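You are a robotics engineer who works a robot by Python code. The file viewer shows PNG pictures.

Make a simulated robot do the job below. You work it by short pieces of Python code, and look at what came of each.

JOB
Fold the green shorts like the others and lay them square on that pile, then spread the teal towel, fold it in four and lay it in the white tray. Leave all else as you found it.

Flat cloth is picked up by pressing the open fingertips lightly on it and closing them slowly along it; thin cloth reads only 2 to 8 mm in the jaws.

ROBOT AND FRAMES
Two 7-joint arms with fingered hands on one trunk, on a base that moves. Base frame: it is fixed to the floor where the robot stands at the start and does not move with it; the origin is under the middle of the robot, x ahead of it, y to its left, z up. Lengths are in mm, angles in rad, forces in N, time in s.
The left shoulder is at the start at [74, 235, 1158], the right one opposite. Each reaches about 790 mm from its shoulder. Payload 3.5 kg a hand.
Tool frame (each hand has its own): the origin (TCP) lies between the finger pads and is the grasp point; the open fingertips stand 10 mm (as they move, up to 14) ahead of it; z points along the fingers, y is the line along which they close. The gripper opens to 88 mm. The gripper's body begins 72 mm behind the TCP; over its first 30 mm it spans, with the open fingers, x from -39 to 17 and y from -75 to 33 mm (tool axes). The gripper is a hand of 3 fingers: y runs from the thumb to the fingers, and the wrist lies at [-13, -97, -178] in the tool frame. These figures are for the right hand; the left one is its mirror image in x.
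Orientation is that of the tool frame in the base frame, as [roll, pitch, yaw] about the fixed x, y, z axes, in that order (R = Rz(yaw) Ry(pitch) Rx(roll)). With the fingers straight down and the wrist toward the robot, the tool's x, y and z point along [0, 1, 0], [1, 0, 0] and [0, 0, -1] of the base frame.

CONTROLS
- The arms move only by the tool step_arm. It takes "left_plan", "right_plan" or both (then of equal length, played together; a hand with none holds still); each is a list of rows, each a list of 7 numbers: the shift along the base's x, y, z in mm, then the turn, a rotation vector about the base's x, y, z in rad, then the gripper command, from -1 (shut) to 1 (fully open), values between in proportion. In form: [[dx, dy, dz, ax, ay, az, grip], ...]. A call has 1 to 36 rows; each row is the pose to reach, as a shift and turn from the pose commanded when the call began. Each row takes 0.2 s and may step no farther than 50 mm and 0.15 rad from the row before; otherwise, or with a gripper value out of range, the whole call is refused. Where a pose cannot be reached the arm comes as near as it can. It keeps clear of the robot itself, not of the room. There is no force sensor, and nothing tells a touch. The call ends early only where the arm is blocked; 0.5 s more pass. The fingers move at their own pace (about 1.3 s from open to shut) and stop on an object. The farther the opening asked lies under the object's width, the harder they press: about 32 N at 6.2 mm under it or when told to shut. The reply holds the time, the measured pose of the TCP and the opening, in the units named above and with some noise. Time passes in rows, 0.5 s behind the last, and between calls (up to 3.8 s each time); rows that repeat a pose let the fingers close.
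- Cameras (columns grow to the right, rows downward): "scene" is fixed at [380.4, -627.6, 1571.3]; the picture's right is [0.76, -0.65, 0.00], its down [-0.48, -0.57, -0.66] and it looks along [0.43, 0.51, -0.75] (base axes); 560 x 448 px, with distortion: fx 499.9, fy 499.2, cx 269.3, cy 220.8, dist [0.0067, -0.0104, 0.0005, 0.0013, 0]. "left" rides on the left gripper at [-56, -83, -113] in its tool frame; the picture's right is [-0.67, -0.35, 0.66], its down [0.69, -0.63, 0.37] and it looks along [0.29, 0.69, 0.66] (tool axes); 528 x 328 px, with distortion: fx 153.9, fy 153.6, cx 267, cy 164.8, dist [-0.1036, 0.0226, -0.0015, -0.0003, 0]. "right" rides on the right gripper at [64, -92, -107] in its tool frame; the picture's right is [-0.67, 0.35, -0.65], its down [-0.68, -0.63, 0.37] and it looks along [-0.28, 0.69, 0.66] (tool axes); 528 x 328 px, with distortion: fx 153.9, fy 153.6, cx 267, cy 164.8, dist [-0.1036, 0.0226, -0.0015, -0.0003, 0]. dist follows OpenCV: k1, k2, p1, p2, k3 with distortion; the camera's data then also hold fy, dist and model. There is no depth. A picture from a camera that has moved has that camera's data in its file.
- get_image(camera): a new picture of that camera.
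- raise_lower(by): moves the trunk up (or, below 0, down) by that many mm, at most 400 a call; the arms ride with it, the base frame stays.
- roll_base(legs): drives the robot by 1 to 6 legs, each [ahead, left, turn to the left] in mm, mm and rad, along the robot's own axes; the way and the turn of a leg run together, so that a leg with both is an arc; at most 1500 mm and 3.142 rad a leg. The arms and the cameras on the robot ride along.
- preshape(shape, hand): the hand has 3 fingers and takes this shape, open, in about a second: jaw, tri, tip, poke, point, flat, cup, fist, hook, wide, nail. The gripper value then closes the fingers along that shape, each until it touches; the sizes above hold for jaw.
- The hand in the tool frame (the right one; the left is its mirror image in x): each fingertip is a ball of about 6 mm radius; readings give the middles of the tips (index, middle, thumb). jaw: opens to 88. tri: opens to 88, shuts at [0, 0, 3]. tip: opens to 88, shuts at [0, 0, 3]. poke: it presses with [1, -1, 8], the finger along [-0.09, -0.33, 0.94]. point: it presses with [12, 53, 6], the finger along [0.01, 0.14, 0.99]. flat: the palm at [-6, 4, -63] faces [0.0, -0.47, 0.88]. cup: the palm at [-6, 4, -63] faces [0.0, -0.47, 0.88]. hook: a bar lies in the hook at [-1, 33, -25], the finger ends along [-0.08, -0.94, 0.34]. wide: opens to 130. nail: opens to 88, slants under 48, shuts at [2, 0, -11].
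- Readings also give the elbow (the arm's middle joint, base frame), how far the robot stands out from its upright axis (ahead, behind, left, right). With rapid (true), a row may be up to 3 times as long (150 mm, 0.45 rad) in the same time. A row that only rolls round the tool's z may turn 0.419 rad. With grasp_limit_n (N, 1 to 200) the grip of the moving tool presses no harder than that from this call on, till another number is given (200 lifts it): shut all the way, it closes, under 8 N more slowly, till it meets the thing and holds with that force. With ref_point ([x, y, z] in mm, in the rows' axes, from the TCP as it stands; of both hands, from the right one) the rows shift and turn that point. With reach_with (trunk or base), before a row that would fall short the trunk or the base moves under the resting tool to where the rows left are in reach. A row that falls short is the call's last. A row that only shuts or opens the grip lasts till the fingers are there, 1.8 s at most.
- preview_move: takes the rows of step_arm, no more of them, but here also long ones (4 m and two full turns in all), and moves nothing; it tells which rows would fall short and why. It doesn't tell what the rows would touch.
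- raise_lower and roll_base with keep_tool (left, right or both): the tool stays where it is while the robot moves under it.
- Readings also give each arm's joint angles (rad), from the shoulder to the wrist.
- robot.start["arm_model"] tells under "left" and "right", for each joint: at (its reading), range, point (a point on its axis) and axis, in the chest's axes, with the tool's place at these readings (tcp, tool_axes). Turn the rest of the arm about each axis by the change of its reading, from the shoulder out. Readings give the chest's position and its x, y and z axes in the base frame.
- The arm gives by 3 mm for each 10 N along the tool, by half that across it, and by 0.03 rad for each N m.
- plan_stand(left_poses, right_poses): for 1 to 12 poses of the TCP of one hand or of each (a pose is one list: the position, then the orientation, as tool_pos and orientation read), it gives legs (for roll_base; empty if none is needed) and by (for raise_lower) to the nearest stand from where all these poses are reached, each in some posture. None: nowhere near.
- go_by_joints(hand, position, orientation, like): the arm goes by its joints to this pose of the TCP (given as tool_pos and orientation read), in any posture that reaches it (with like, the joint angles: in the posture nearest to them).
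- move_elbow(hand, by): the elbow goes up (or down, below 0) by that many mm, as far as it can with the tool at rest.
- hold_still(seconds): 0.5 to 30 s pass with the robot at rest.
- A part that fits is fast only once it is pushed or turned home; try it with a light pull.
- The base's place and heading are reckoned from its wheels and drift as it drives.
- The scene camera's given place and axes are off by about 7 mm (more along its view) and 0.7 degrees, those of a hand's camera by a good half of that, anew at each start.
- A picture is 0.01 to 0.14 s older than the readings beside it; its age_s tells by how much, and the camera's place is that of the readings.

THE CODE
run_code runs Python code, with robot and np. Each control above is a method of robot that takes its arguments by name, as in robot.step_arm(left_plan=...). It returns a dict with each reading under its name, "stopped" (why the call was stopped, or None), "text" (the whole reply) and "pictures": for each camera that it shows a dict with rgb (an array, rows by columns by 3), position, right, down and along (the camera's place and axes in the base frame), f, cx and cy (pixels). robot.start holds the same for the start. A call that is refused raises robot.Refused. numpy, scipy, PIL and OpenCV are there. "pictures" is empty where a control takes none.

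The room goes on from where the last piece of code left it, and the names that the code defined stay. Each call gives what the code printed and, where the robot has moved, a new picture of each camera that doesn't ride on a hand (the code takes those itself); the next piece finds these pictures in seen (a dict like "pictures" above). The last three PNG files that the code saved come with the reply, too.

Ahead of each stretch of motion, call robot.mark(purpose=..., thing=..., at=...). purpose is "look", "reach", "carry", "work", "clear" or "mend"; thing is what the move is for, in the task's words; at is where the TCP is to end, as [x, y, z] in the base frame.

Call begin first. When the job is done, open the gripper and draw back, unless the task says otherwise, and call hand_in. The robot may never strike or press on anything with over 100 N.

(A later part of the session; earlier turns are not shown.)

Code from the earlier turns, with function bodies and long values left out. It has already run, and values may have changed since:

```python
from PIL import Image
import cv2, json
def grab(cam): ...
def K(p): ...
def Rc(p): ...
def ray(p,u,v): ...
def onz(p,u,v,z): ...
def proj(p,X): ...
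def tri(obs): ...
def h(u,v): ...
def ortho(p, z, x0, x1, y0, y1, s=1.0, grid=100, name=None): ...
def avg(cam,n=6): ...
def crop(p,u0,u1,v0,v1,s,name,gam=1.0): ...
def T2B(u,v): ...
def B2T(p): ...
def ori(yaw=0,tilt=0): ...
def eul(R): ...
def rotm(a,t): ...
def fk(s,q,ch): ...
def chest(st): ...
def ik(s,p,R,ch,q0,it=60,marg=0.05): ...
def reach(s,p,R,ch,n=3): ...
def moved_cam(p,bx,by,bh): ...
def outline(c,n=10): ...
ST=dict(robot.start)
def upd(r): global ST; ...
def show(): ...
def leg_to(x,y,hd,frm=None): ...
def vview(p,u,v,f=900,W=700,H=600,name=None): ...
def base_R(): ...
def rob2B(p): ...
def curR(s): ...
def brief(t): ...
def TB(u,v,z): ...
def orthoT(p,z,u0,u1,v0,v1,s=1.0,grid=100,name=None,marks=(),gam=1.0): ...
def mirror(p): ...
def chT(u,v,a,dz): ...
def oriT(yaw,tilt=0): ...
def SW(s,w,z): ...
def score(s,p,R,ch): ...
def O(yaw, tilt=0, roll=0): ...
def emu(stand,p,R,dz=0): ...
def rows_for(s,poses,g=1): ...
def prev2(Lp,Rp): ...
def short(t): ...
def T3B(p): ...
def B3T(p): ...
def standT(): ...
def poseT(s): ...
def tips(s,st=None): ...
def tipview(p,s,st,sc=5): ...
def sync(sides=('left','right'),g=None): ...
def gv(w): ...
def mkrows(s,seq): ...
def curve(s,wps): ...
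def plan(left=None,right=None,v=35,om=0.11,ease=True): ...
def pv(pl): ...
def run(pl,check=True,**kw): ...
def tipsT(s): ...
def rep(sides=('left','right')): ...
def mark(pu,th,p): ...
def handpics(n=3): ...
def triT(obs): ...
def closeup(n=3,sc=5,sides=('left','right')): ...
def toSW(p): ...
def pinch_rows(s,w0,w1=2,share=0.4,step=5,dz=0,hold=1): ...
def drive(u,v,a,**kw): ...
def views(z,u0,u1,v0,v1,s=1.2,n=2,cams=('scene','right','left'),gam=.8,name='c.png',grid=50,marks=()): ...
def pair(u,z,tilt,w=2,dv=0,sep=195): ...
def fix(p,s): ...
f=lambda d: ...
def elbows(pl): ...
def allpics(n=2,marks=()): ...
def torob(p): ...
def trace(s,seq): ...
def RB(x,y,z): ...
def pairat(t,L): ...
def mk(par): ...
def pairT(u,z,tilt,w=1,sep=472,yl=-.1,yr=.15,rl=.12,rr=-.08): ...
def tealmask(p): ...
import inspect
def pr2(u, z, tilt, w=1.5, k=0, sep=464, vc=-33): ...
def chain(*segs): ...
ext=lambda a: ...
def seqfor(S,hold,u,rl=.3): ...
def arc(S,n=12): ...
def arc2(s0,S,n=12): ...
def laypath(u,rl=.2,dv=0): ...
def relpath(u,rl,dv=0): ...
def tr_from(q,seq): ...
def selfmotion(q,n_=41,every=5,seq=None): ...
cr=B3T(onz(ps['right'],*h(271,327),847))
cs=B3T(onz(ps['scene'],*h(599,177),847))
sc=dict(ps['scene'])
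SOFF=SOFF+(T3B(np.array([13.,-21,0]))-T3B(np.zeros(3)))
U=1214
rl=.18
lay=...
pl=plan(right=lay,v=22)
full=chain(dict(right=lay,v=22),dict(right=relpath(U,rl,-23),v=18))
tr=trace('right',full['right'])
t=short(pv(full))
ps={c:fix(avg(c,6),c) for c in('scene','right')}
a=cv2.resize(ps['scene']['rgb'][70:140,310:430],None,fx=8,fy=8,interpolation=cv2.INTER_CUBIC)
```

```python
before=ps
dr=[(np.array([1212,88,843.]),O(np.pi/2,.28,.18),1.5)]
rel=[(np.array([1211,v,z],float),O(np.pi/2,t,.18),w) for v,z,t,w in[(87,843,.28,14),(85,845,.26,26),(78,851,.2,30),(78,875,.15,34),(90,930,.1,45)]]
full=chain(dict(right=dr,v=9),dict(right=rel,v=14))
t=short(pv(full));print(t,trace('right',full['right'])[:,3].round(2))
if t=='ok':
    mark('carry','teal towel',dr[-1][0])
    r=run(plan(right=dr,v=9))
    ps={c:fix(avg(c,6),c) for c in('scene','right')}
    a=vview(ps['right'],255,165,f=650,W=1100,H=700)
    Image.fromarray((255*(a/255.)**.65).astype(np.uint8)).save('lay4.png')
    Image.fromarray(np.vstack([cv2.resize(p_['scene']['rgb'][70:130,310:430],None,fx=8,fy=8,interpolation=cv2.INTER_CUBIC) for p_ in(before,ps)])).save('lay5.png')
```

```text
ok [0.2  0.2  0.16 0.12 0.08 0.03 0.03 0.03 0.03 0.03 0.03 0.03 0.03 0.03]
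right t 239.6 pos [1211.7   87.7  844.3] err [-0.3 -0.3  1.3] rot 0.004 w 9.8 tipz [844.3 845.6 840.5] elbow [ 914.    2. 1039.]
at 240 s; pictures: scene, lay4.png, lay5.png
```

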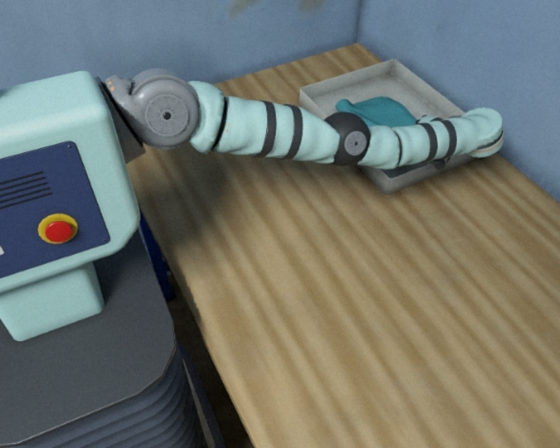

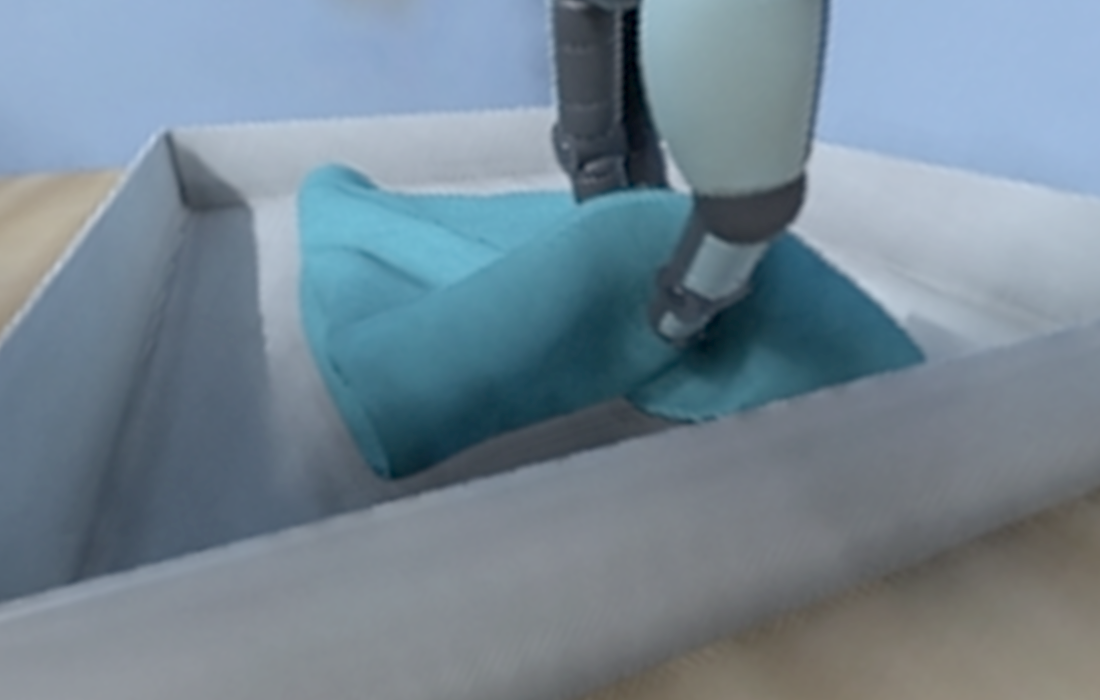

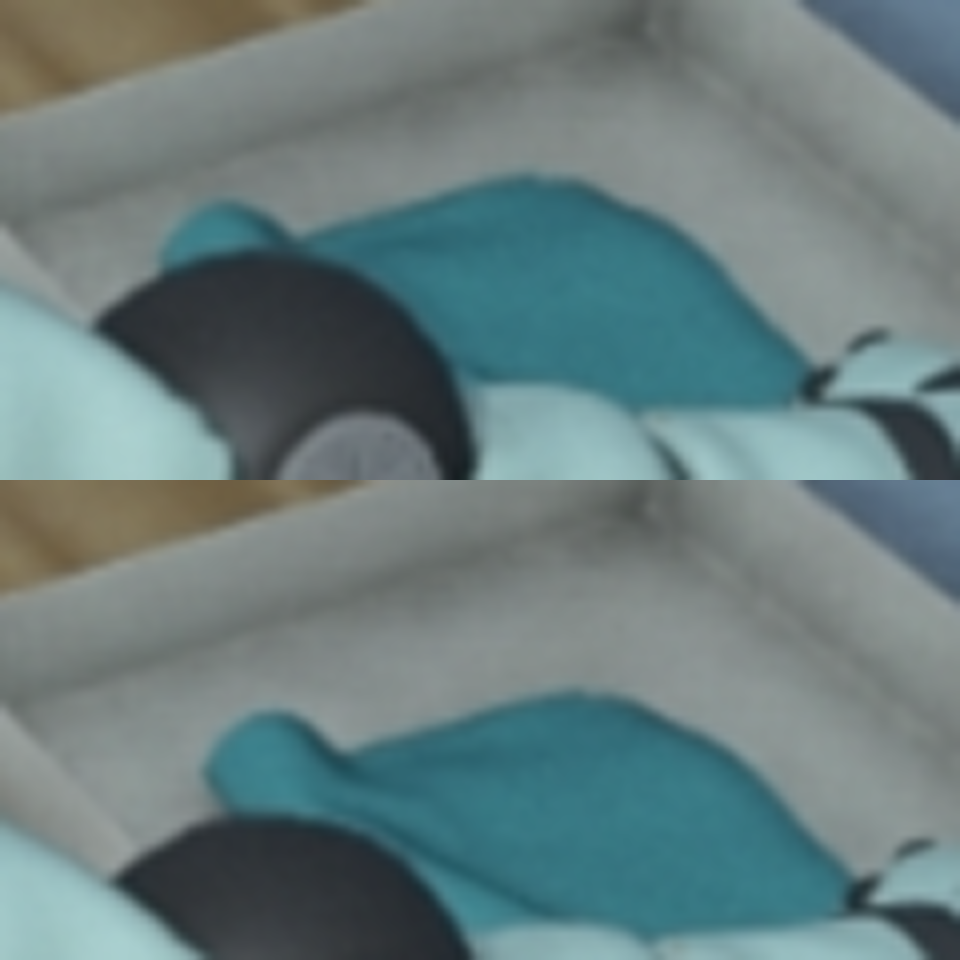

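```python
def enh(a):
    a=a.astype(np.float32);g=a[...,1]*.5+a[...,2]*.5
    g=cv2.createCLAHE(4,(4,4)).apply(np.clip(g*1.5,0,255).astype(np.uint8));return np.dstack([g]*3)
ps={c:fix(avg(c,10),c) for c in('scene','right')}
ims=[]
for p_ in(before,ps):
    a=vview(p_['right'],272,205,f=1000,W=750,H=450)
    ims.append(np.hstack([(255*(a/255.)**.55).astype(np.uint8),enh(a)]))
Image.fromarray(np.vstack(ims)).save('lay6.png')
```

```text
at 240 s; pictures: lay6.png
```

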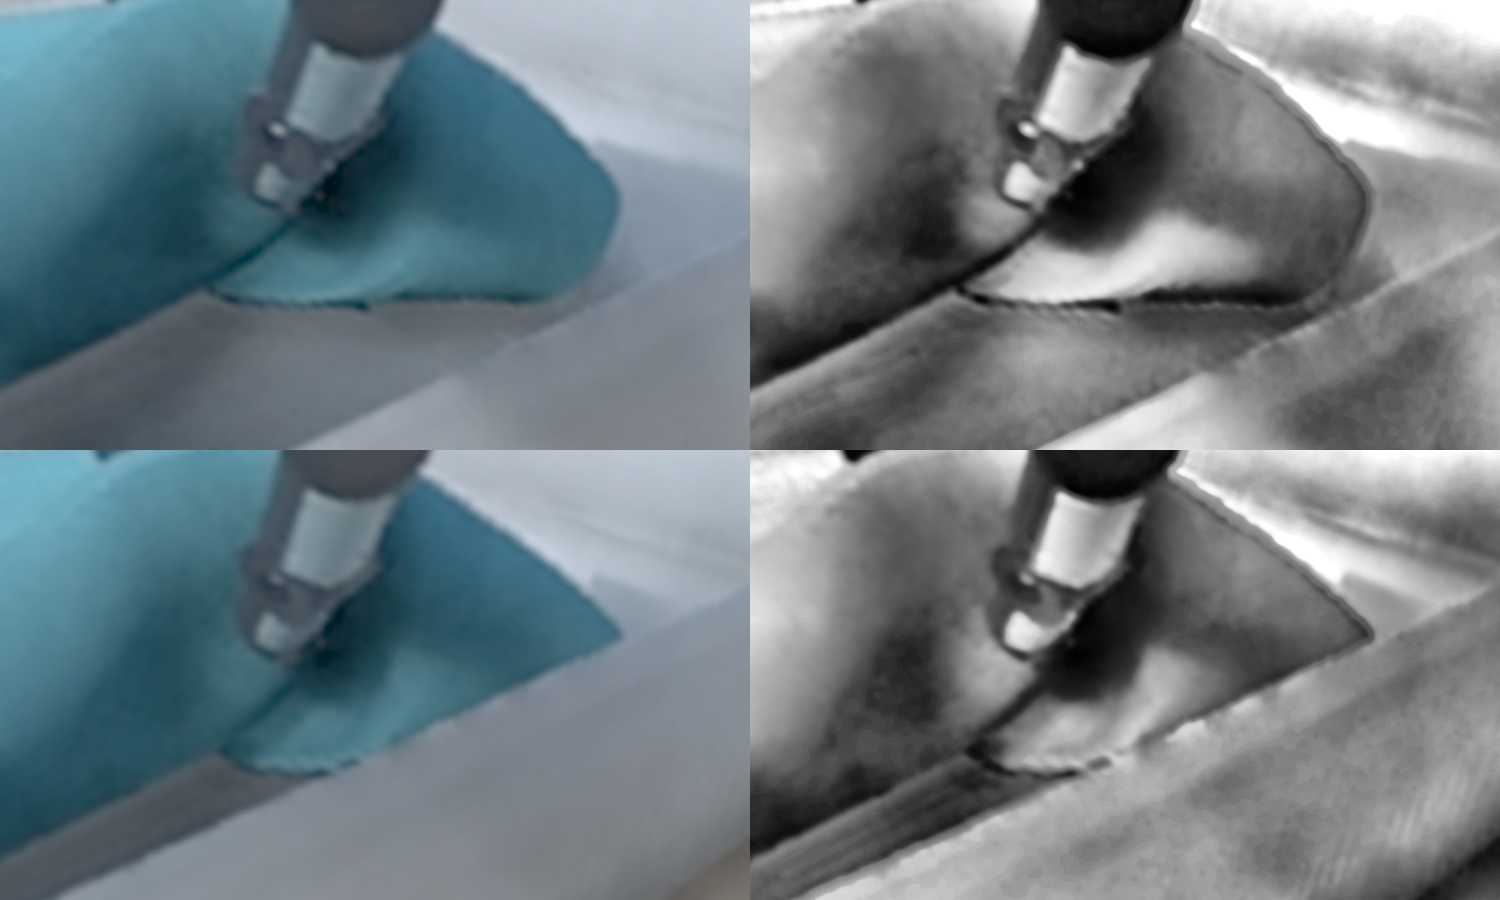

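```python
def W_(u,v,z,t,rl,w=1.5):return (np.array([u,v,z],float),O(np.pi/2,t,rl),w)
def upw(u,rl):return [W_(1205,150,890,.25,.18),W_(1200,215,965,.18,.19),W_(u+5,285,1050,.1,rl),W_(u+2,370,1108,.08,rl),W_(u,462,1108,.12,rl)]
def dn1(u,rl):return [W_(u,462,1064,.12,rl)]
def dn2(u,rl):return [W_(u+3,400,1056,.08,rl),W_(u+6,345,1036,.1,rl),W_(u+8,308,990,.15,rl),W_(u+10,258,935,.22,rl-.02),W_(u+11,198,880,.3,rl-.04),W_(u+12,130,839,.35,rl-.06)]
for rl in(.2,.26):
  for u in(1180,1190,1200):
    pl=chain(dict(right=upw(u,rl),v=40),dict(right=dn1(u,rl)+dn2(u,rl),v=35))
    tr=trace('right',pl['right'])
    print(rl,u,len(tr),short(pv(pl))[:80],'q4min',tr[:,3].min().round(2),'q5max',tr[:,4].max().round(2),'dqmax',np.abs(np.diff(tr[:,:7],axis=0)).max().round(2),tr[:,9].min().round())
print(ST['right_joint angles'])
```

```text
0.2 1180 29 ok q4min 0.56 q5max 2.32 dqmax 0.36 1009.0
0.2 1190 29 ok q4min 0.41 q5max 2.33 dqmax 0.36 1009.0
0.2 1200 29 row 14: stretched; 10.0 mm and 0.0 rad q4min 0.03 q5max 2.66 dqmax 0.45 1009.0
0.26 1180 29 ok q4min 0.56 q5max 2.26 dqmax 0.34 1000.0
0.26 1190 29 ok q4min 0.56 q5max 2.27 dqmax 0.34 1008.0
0.26 1200 29 ok q4min 0.42 q5max 2.28 dqmax 0.35 1009.0
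[-0.276, 1.07, 1.468, 0.407, 2.009, -1.812, -1.271]
at 240 s; pictures: scene
```

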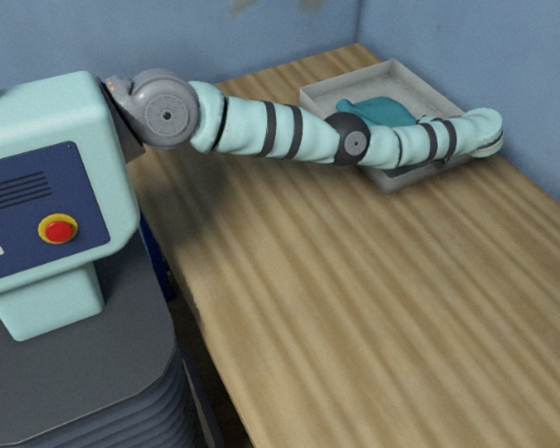

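```python
u_,rl=1190,.2
pl=plan(right=upw(u_,rl),v=28)
mark('mend','teal towel',pl['right'][-1][0])
r=run(pl)
print(ST['right_joint angles'])
ps=allpics(4)
a=vview(ps['right'],240,200,f=500,W=800,H=700)
Image.fromarray((255*(a/255.)**.8).astype(np.uint8)).save('hang3.png')
```

```text
right t 244.5 pos [1189.7  461.9 1108.3] err [-0.3 -0.1  0.3] rot 0.004 w 9.6 tipz [1106.5 1108.  1105.7] elbow [ 927.  206. 1185.]
[1.023, 1.503, -0.023, 0.476, 1.841, -1.607, -0.501]
at 247 s; pictures: scene, scene2.png, hands.png, hang3.png
```

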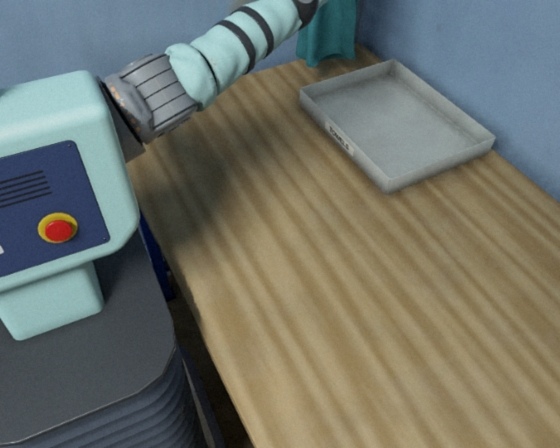

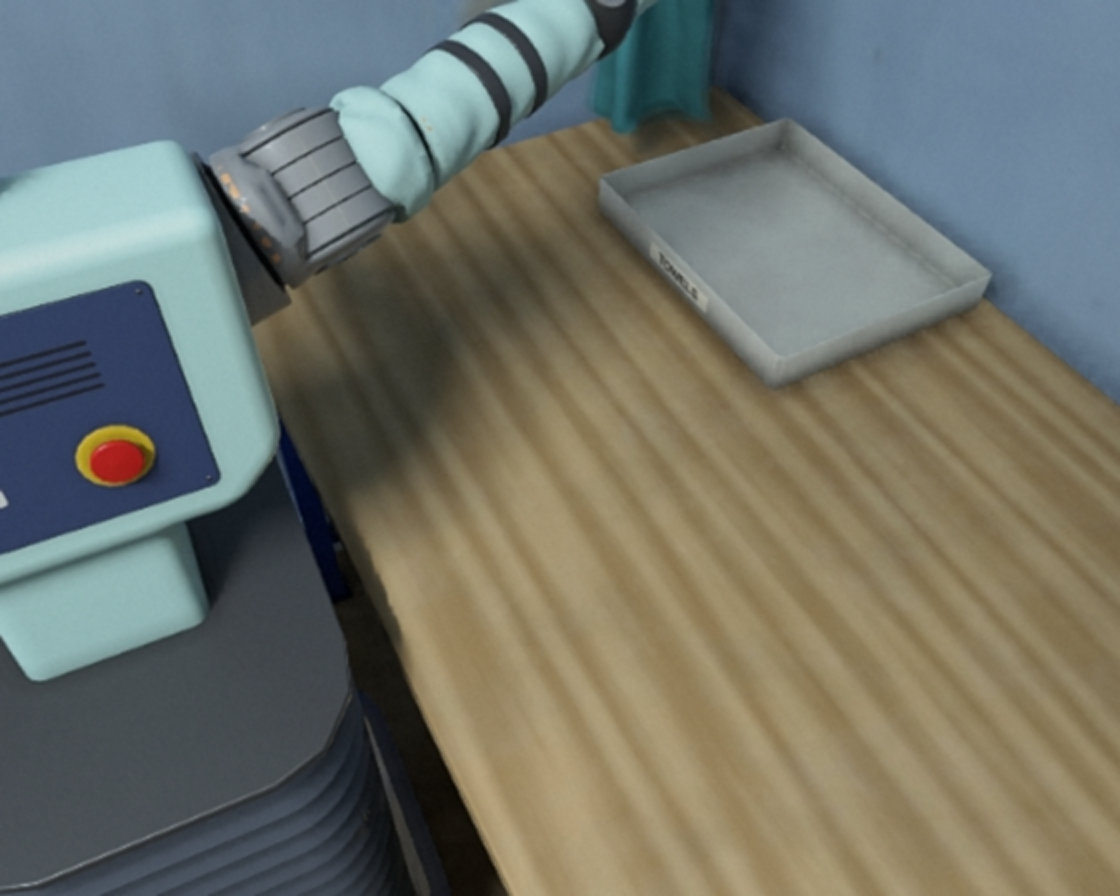

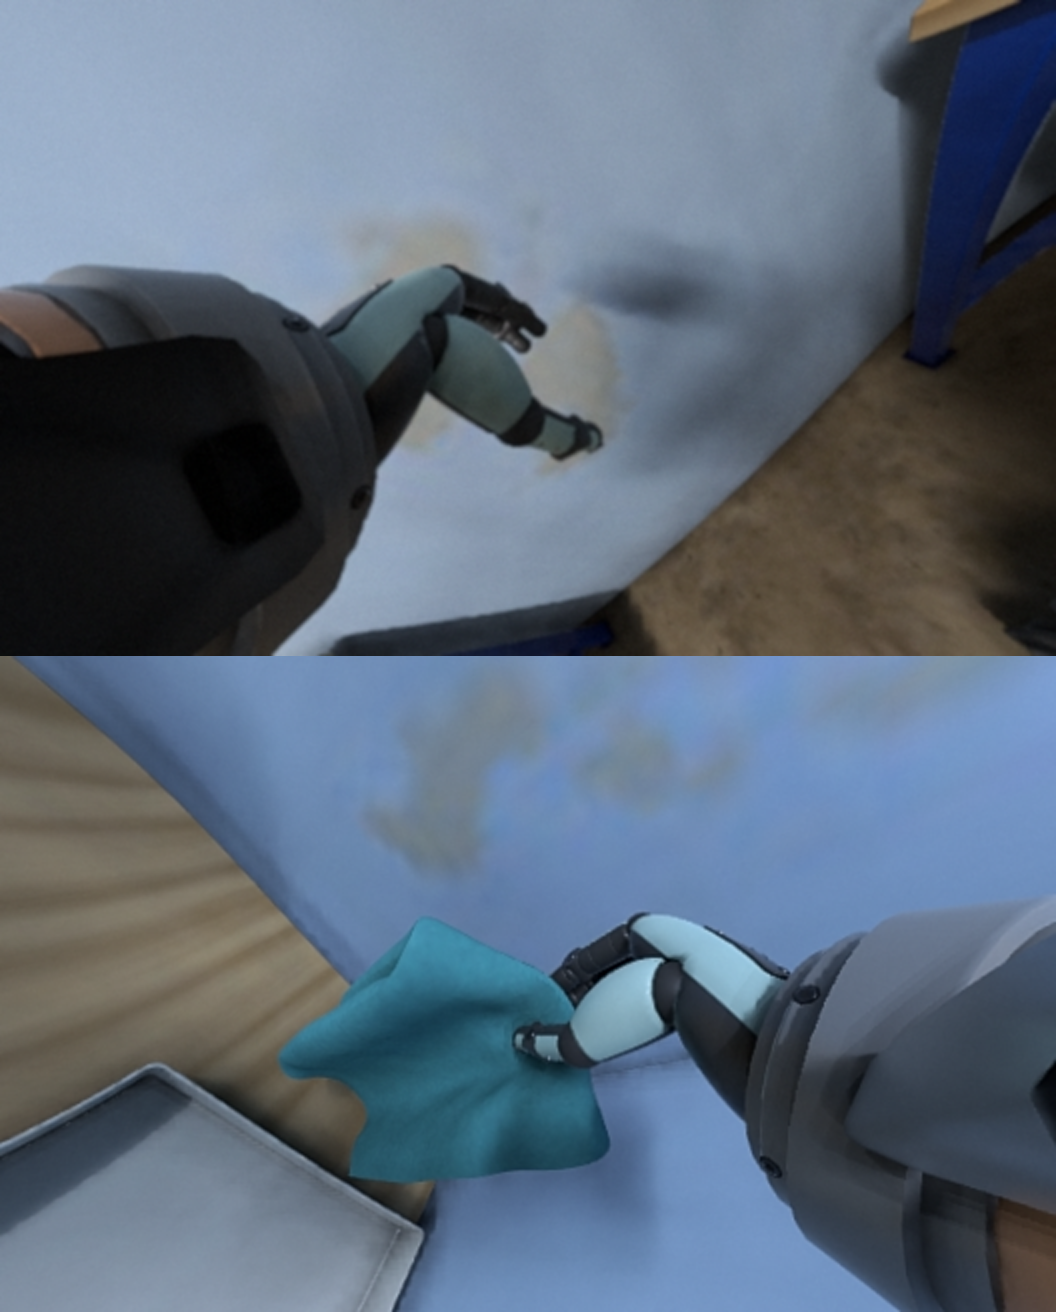

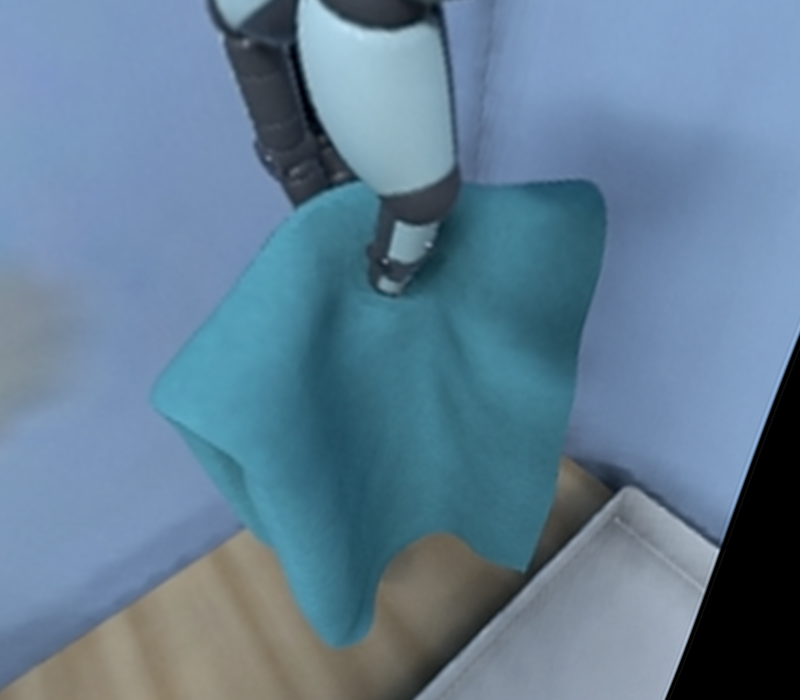

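```python
print('near',triT([(ps['scene'],*h(622,133)),(ps['right'],*h(281,406))]))
print('far',triT([(ps['scene'],*h(710,120)),(ps['right'],*h(351,519))]))
for a,b in[(300,421),(335,422),(362,442),(366,470),(351,519)]:print(B3T(onz(ps['right'],*h(a,b),868)).round())
print('rim',B3T(onz(ps['right'],*h(157,407),847)).round(),B3T(onz(ps['right'],*h(423,578),847)).round())
a=cv2.resize(ps['scene']['rgb'][0:90,280:400],None,fx=8,fy=8,interpolation=cv2.INTER_CUBIC)
Image.fromarray((255*(a/255.)**.7).astype(np.uint8)).save('hang4.png')
```

```text
near (array([1145.4,  455. ,  865.8]), [1.7, 1.7])
far (array([1252.5,  411.6,  879.9]), [3.6, 3.6])
[1167.  453.  868.]
[1192.  472.  868.]
[1226.  473.  868.]
[1247.  454.  868.]
[1262.  412.  868.]
rim [1089.  408.  847.] [1385.  402.  847.]
at 247 s; pictures: hang4.png
```

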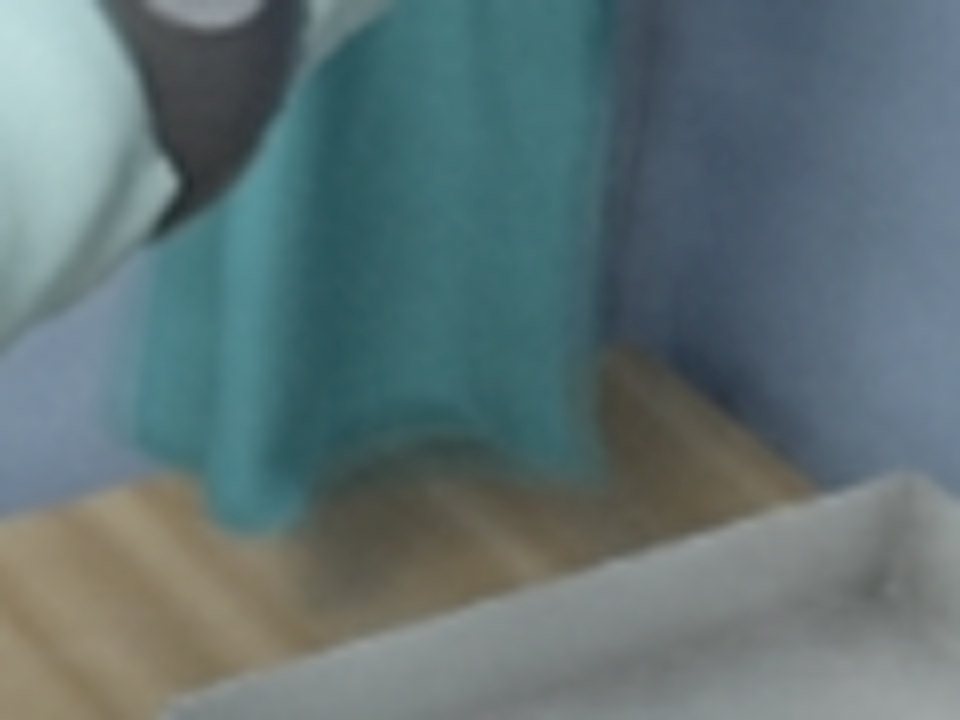

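```python
wp=[W_(1189,476,1085,.12,.2),W_(1192,468,1047,.1,.2),W_(1193,410,1044,.08,.2),W_(1192,345,1034,.08,.19)]
pl=plan(right=wp,v=16)
print(len(pl['right']),short(pv(pl)))
mark('carry','teal towel',wp[-1][0])
r=run(pl)
def look(tag,n=4,cx=240,cy=200,f=500,box=(20,140,280,420)):
    ps={c:fix(avg(c,n),c) for c in('scene','right')}
    a=vview(ps['right'],cx,cy,f=f,W=900,H=700)
    Image.fromarray((255*(a/255.)**.75).astype(np.uint8)).save(tag+'r.png')
    a=cv2.resize(ps['scene']['rgb'][box[0]:box[1],box[2]:box[3]],None,fx=6,fy=6,interpolation=cv2.INTER_CUBIC)
    Image.fromarray((255*(a/255.)**.8).astype(np.uint8)).save(tag+'s.png')
    return ps
if r:ps=look('rim1')
```

```text
13 ok
right t 250.3 pos [1191.3  344.8 1034.9] err [-0.7 -0.2  0.9] rot 0.005 w 9.4 tipz [1032.7 1035.3 1032.7] elbow [ 945.   69. 1126.]
at 251 s; pictures: scene, rim1r.png, rim1s.png
```

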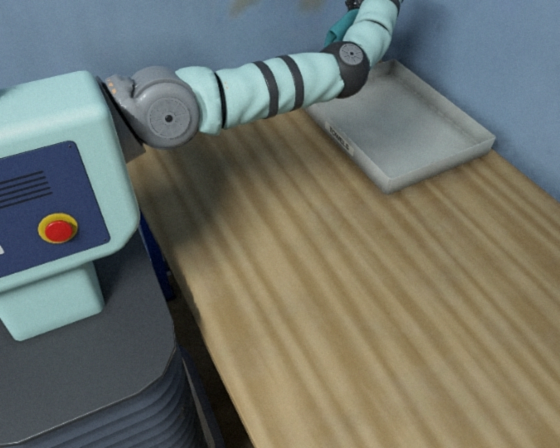

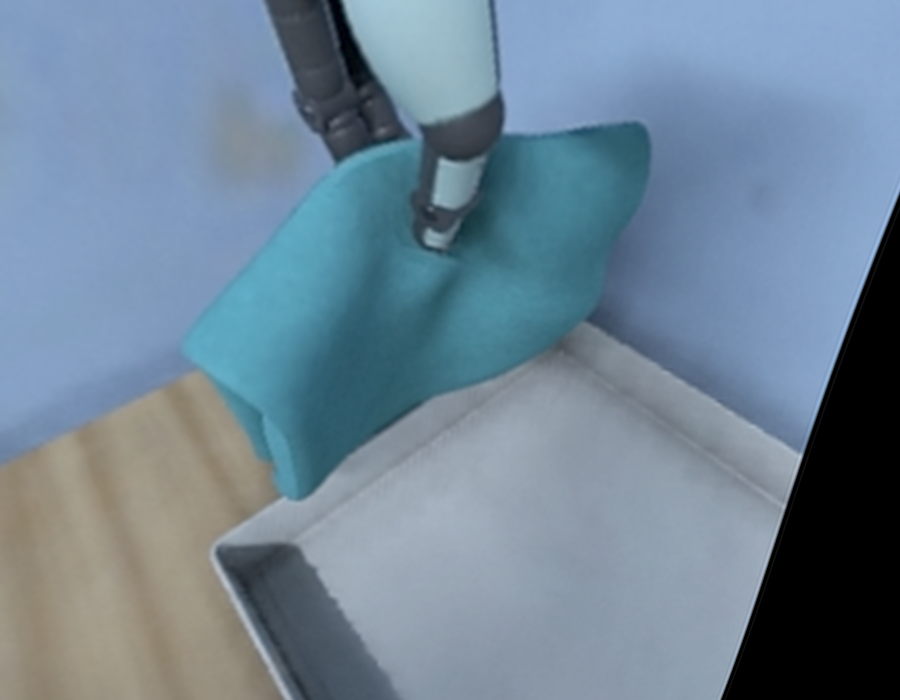

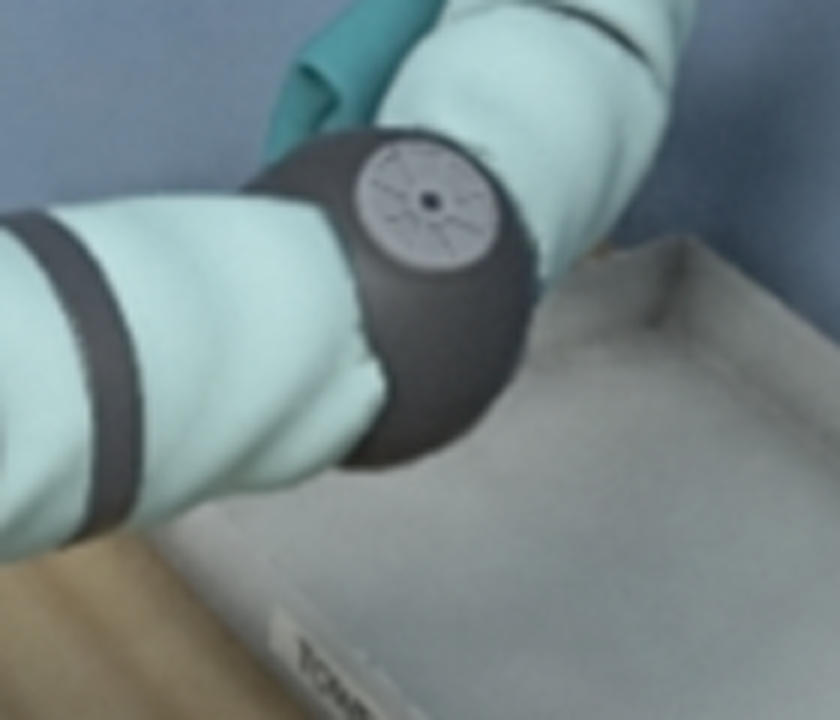

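```python
wp=[W_(1194,305,1000,.12,.18),W_(1196,262,945,.2,.16),W_(1198,205,886,.28,.14),W_(1200,128,839,.35,.13)]
pl=plan(right=wp,v=18)
print(len(pl['right']),short(pv(pl)))
mark('carry','teal towel',wp[-1][0])
r=run(pl)
if r:ps=look('rim2',6,255,165,650,(50,170,290,440))
```

```text
18 ok
right t 255.4 pos [1199.9  127.1  839.2] err [-0.1 -0.9  0.2] rot 0.007 w 9.6 tipz [840.2 840.6 834.9] elbow [ 905.   -2. 1022.]
at 255 s; pictures: scene, rim2r.png, rim2s.png
```

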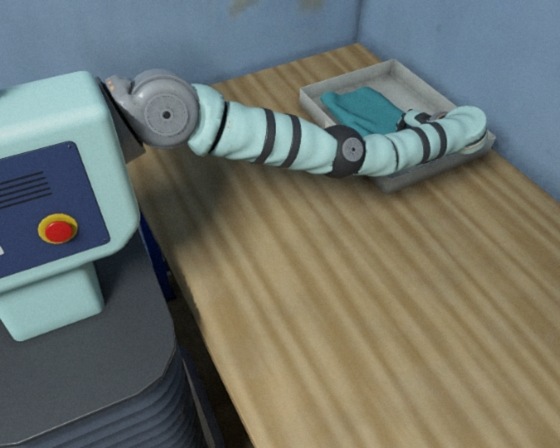

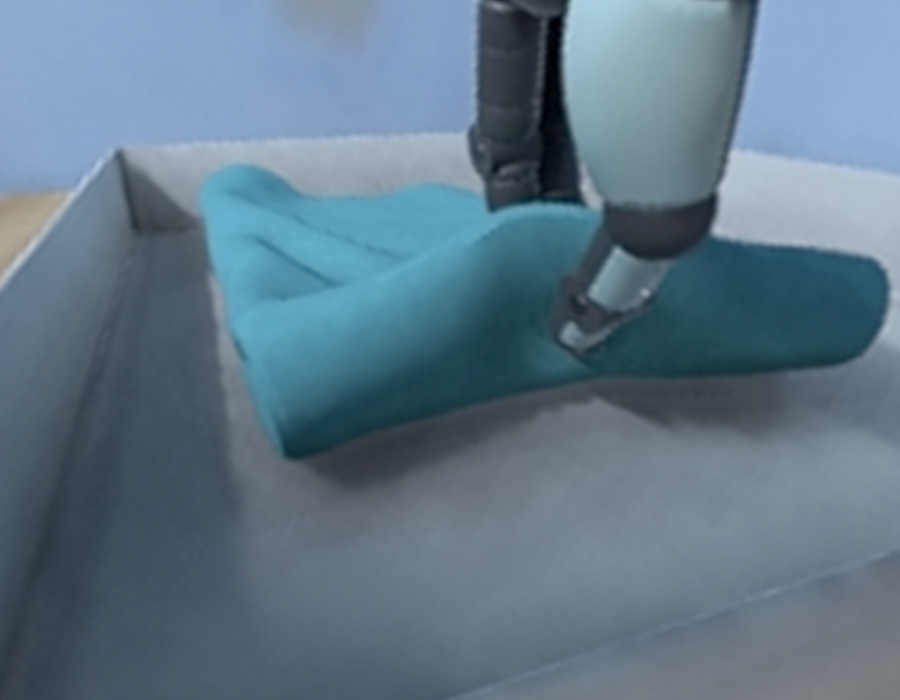

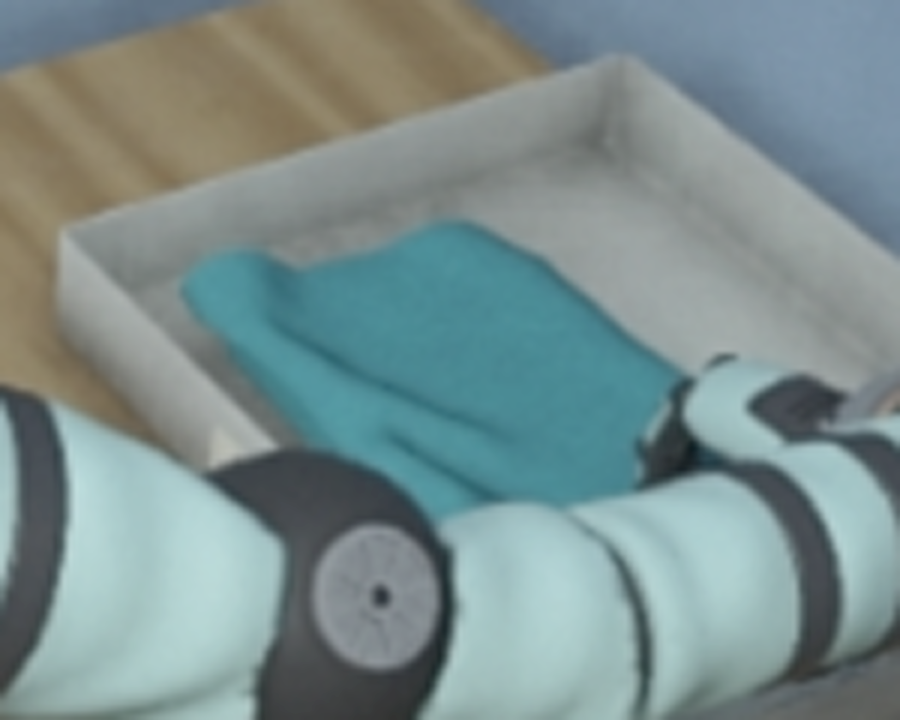

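```python
ps={c:fix(avg(c,12),c) for c in('scene','right')}
a=orthoT(ps['scene'],813,1070,1400,60,430,2.4,50,gam=.8)
Image.fromarray(a).save('rim3.png')
a=cv2.resize(ps['scene']['rgb'][75:135,310:420],None,fx=10,fy=10,interpolation=cv2.INTER_LANCZOS4)
g=a[...,1].astype(float);g=np.clip((g-85)/(150-85),0,1)*255
Image.fromarray(np.vstack([a,np.dstack([g]*3).astype(np.uint8)])).save('rim4.png')
a=vview(ps['right'],268,128,f=1500,W=1100,H=500)
g=a[...,1].astype(float);g=np.clip((g-100)/(190-100),0,1)*255
Image.fromarray(np.vstack([a,np.dstack([g]*3).astype(np.uint8)])).save('rim5.png')
```

```text
at 255 s; pictures: rim3.png, rim4.png, rim5.png
```

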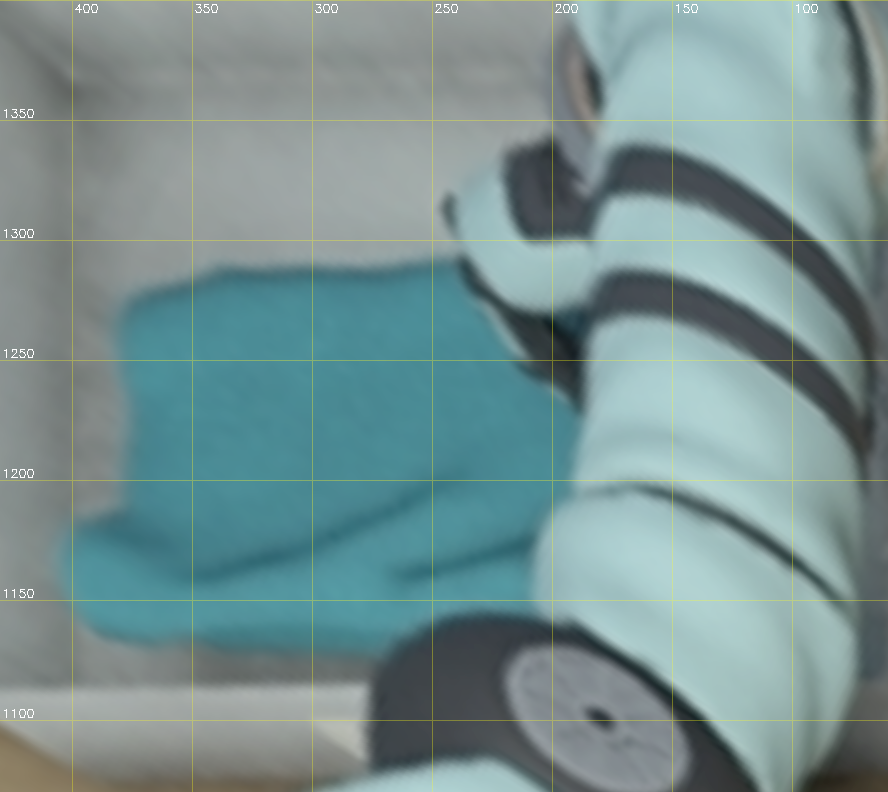

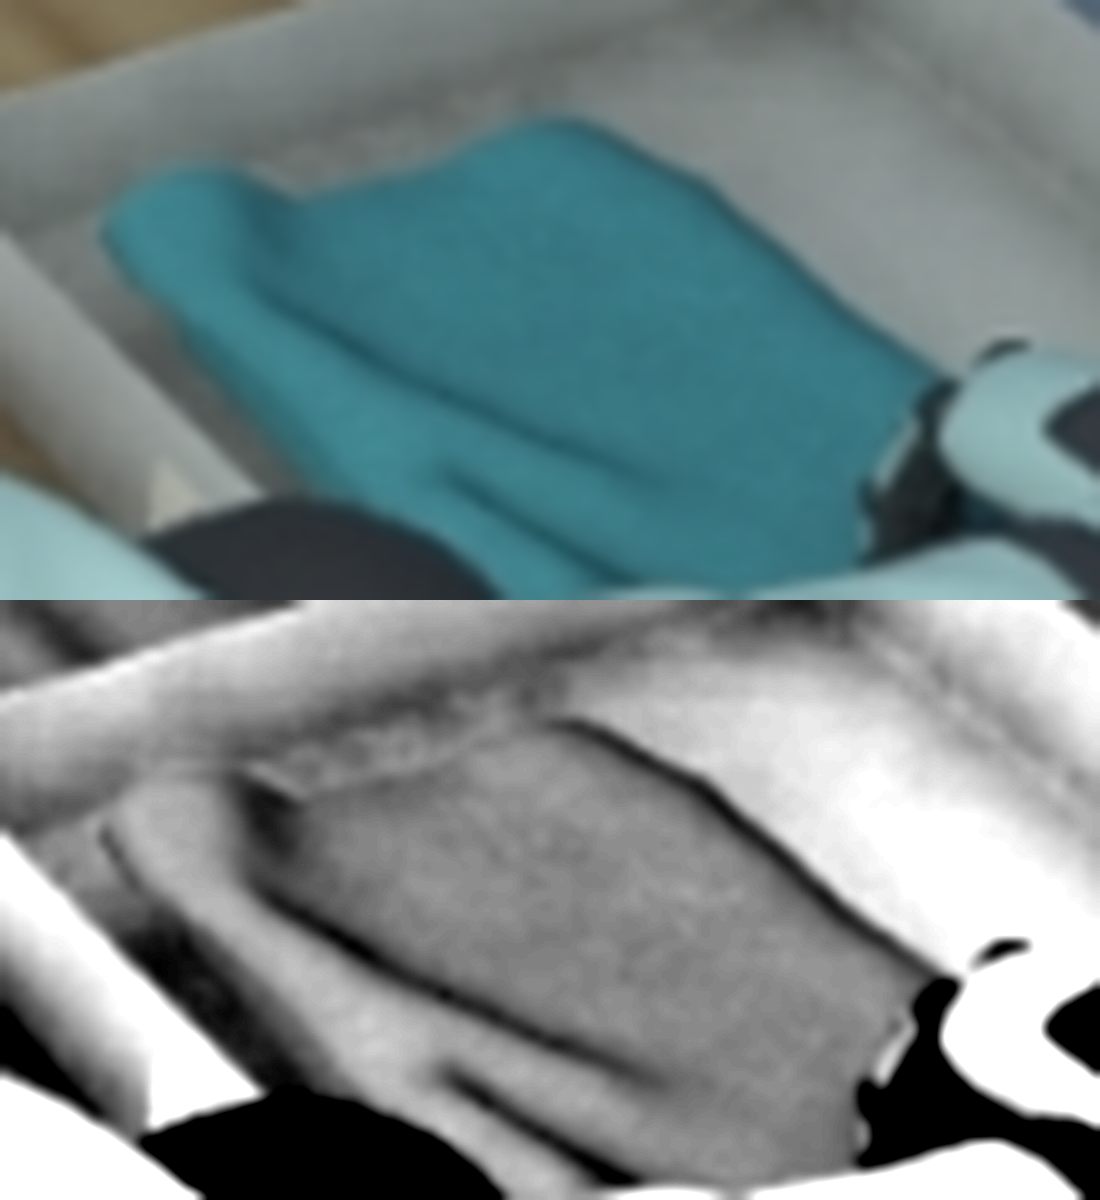

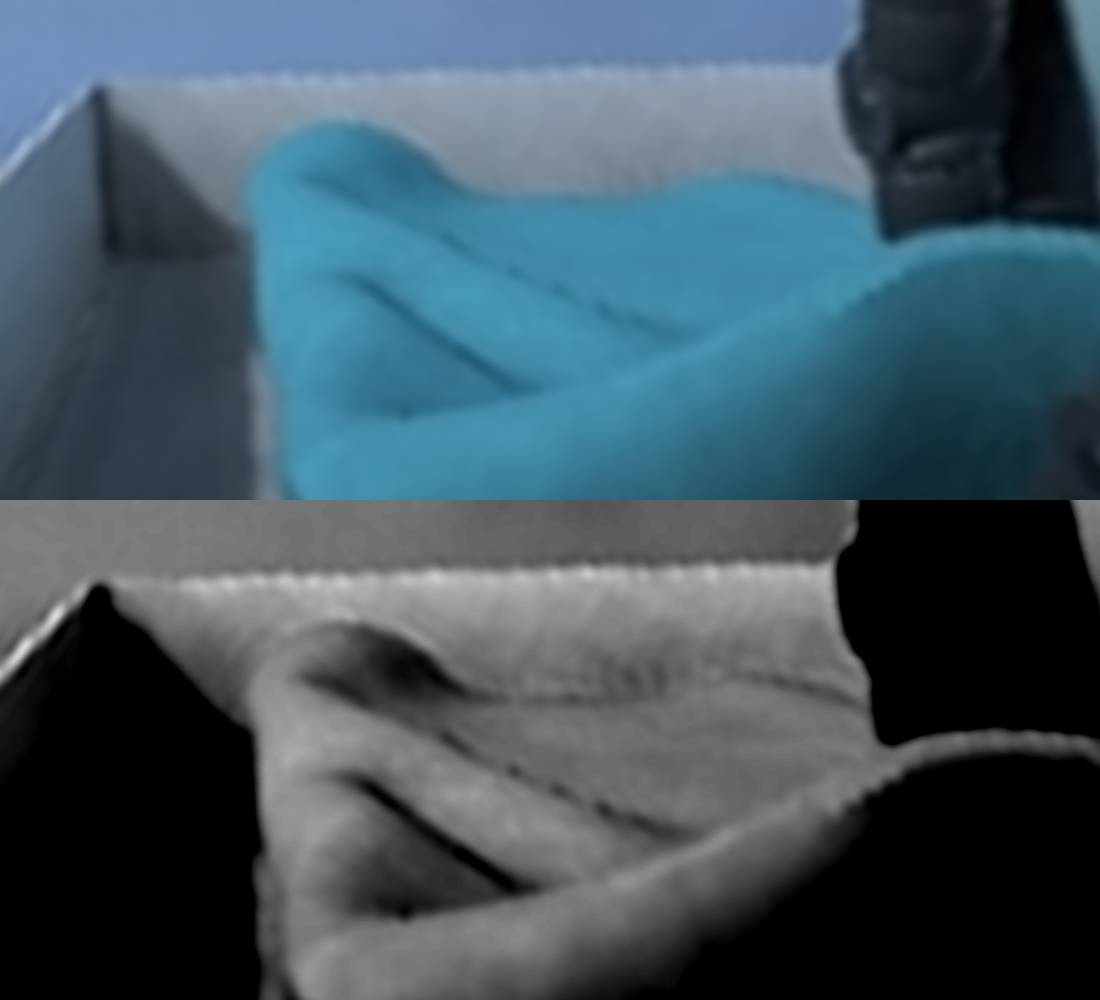

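```python
A=np.array(Image.open('strip2.png').convert('RGB'));H3=A.shape[0]//3
crops=[A[i*H3+40:i*H3+240,80:330] for i in range(3)]
B=np.array(Image.open('pin2.png').convert('RGB'))[40:240,120:370]
o=orthoT(ps['scene'],813,1312-118,1312,425-147,425,1.7,50,gam=.8)[:200,:250]
o=np.pad(o,((0,200-o.shape[0]),(0,250-o.shape[1]),(0,0)))
o2=orthoT(before['scene'],813,1330-118,1330,400-147,400,1.7,50,gam=.8)[:200,:250]
o2=np.pad(o2,((0,200-o2.shape[0]),(0,250-o2.shape[1]),(0,0)))
M=np.vstack([np.hstack(crops),np.hstack([B,o2,o])])
Image.fromarray(cv2.resize(M,None,fx=2,fy=2,interpolation=cv2.INTER_CUBIC)).save('cmp1.png')
# heights along the end edge from the hand camera's silhouette
o_,d_=ray(ps['right'],268,128);r_=np.cross(d_,[0,0,1]);r_/=np.linalg.norm(r_);dn=np.cross(d_,r_)
for x,y in[(345,120),(470,192),(550,196),(620,195),(735,174),(800,184),(865,207)]:
    d=d_+(x-550)/1500*r_+(y-250)/1500*dn
    O_=B3T(o_);D=B3T(o_+d)-O_;X=O_+D*(370-O_[1])/D[1];print(x,y,X.round(1))
```

```text
345 120 [1147.6  370.   842.1]
470 192 [1178.1  370.   823.1]
550 196 [1198.6  370.   821.3]
620 195 [1216.9  370.   820.9]
735 174 [1247.6  370.   825.2]
800 184 [1265.5  370.   821.9]
865 207 [1284.  370.  815.]
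at 255 s; pictures: cmp1.png
```

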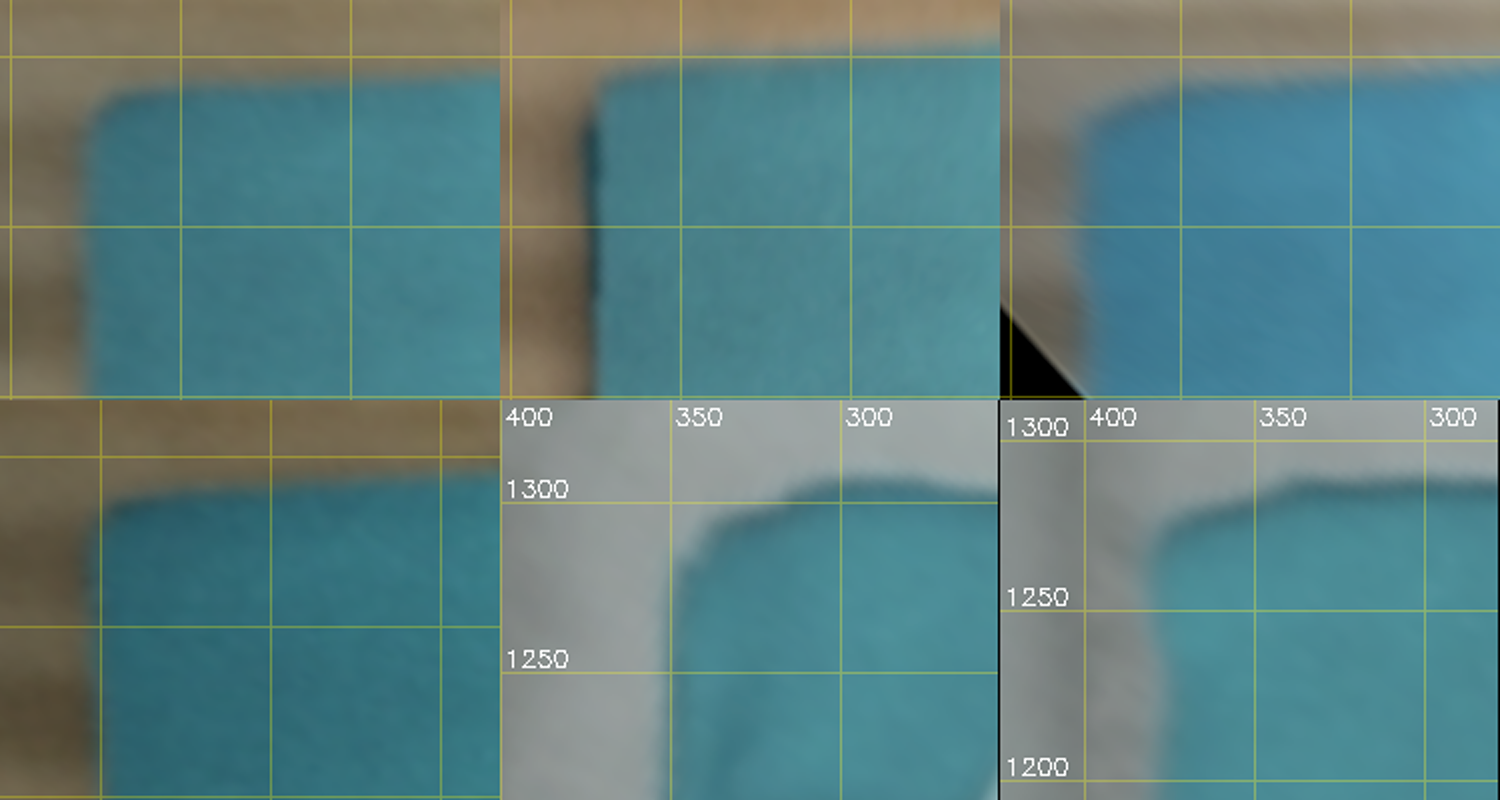

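```python
rel=[W_(1200,126,838,.35,.13,14),W_(1200,120,838,.32,.13,27),W_(1200,107,839,.26,.13,32),W_(1199,96,844,.2,.13,34)]
up=[W_(1195,94,880,.15,.13,40),W_(1165,120,960,.05,.1,60),W_(1110,190,1030,0,.05,80)]
pl=chain(dict(right=rel,v=12,ease=False),dict(right=up,v=35))
print(len(pl['right']),short(pv(pl)),trace('right',pl['right'])[-1].round(2))
mark('clear','teal towel',up[-1][0])
r=run(pl)
if r:
    ps=allpics(4)
    Image.fromarray(np.hstack([orthoT(ps[c],815,1060,1400,20,430,1.7,50,gam=.8) for c in('scene','right')])).save('fin1.png')
```

```text
12 ok [  -0.86    1.14    1.29    1.46    2.33   -1.67   -0.28  898.68  -77.21 1123.05    0.  ]
right t 258.2 pos [1110.4  189.7 1030.8] err [ 0.4 -0.3  0.8] rot 0.006 w 79.8 tipz [1027.6 1028.2 1028.7] elbow [ 898.  -76. 1118.]
at 258 s; pictures: scene, scene2.png, hands.png, fin1.png
```

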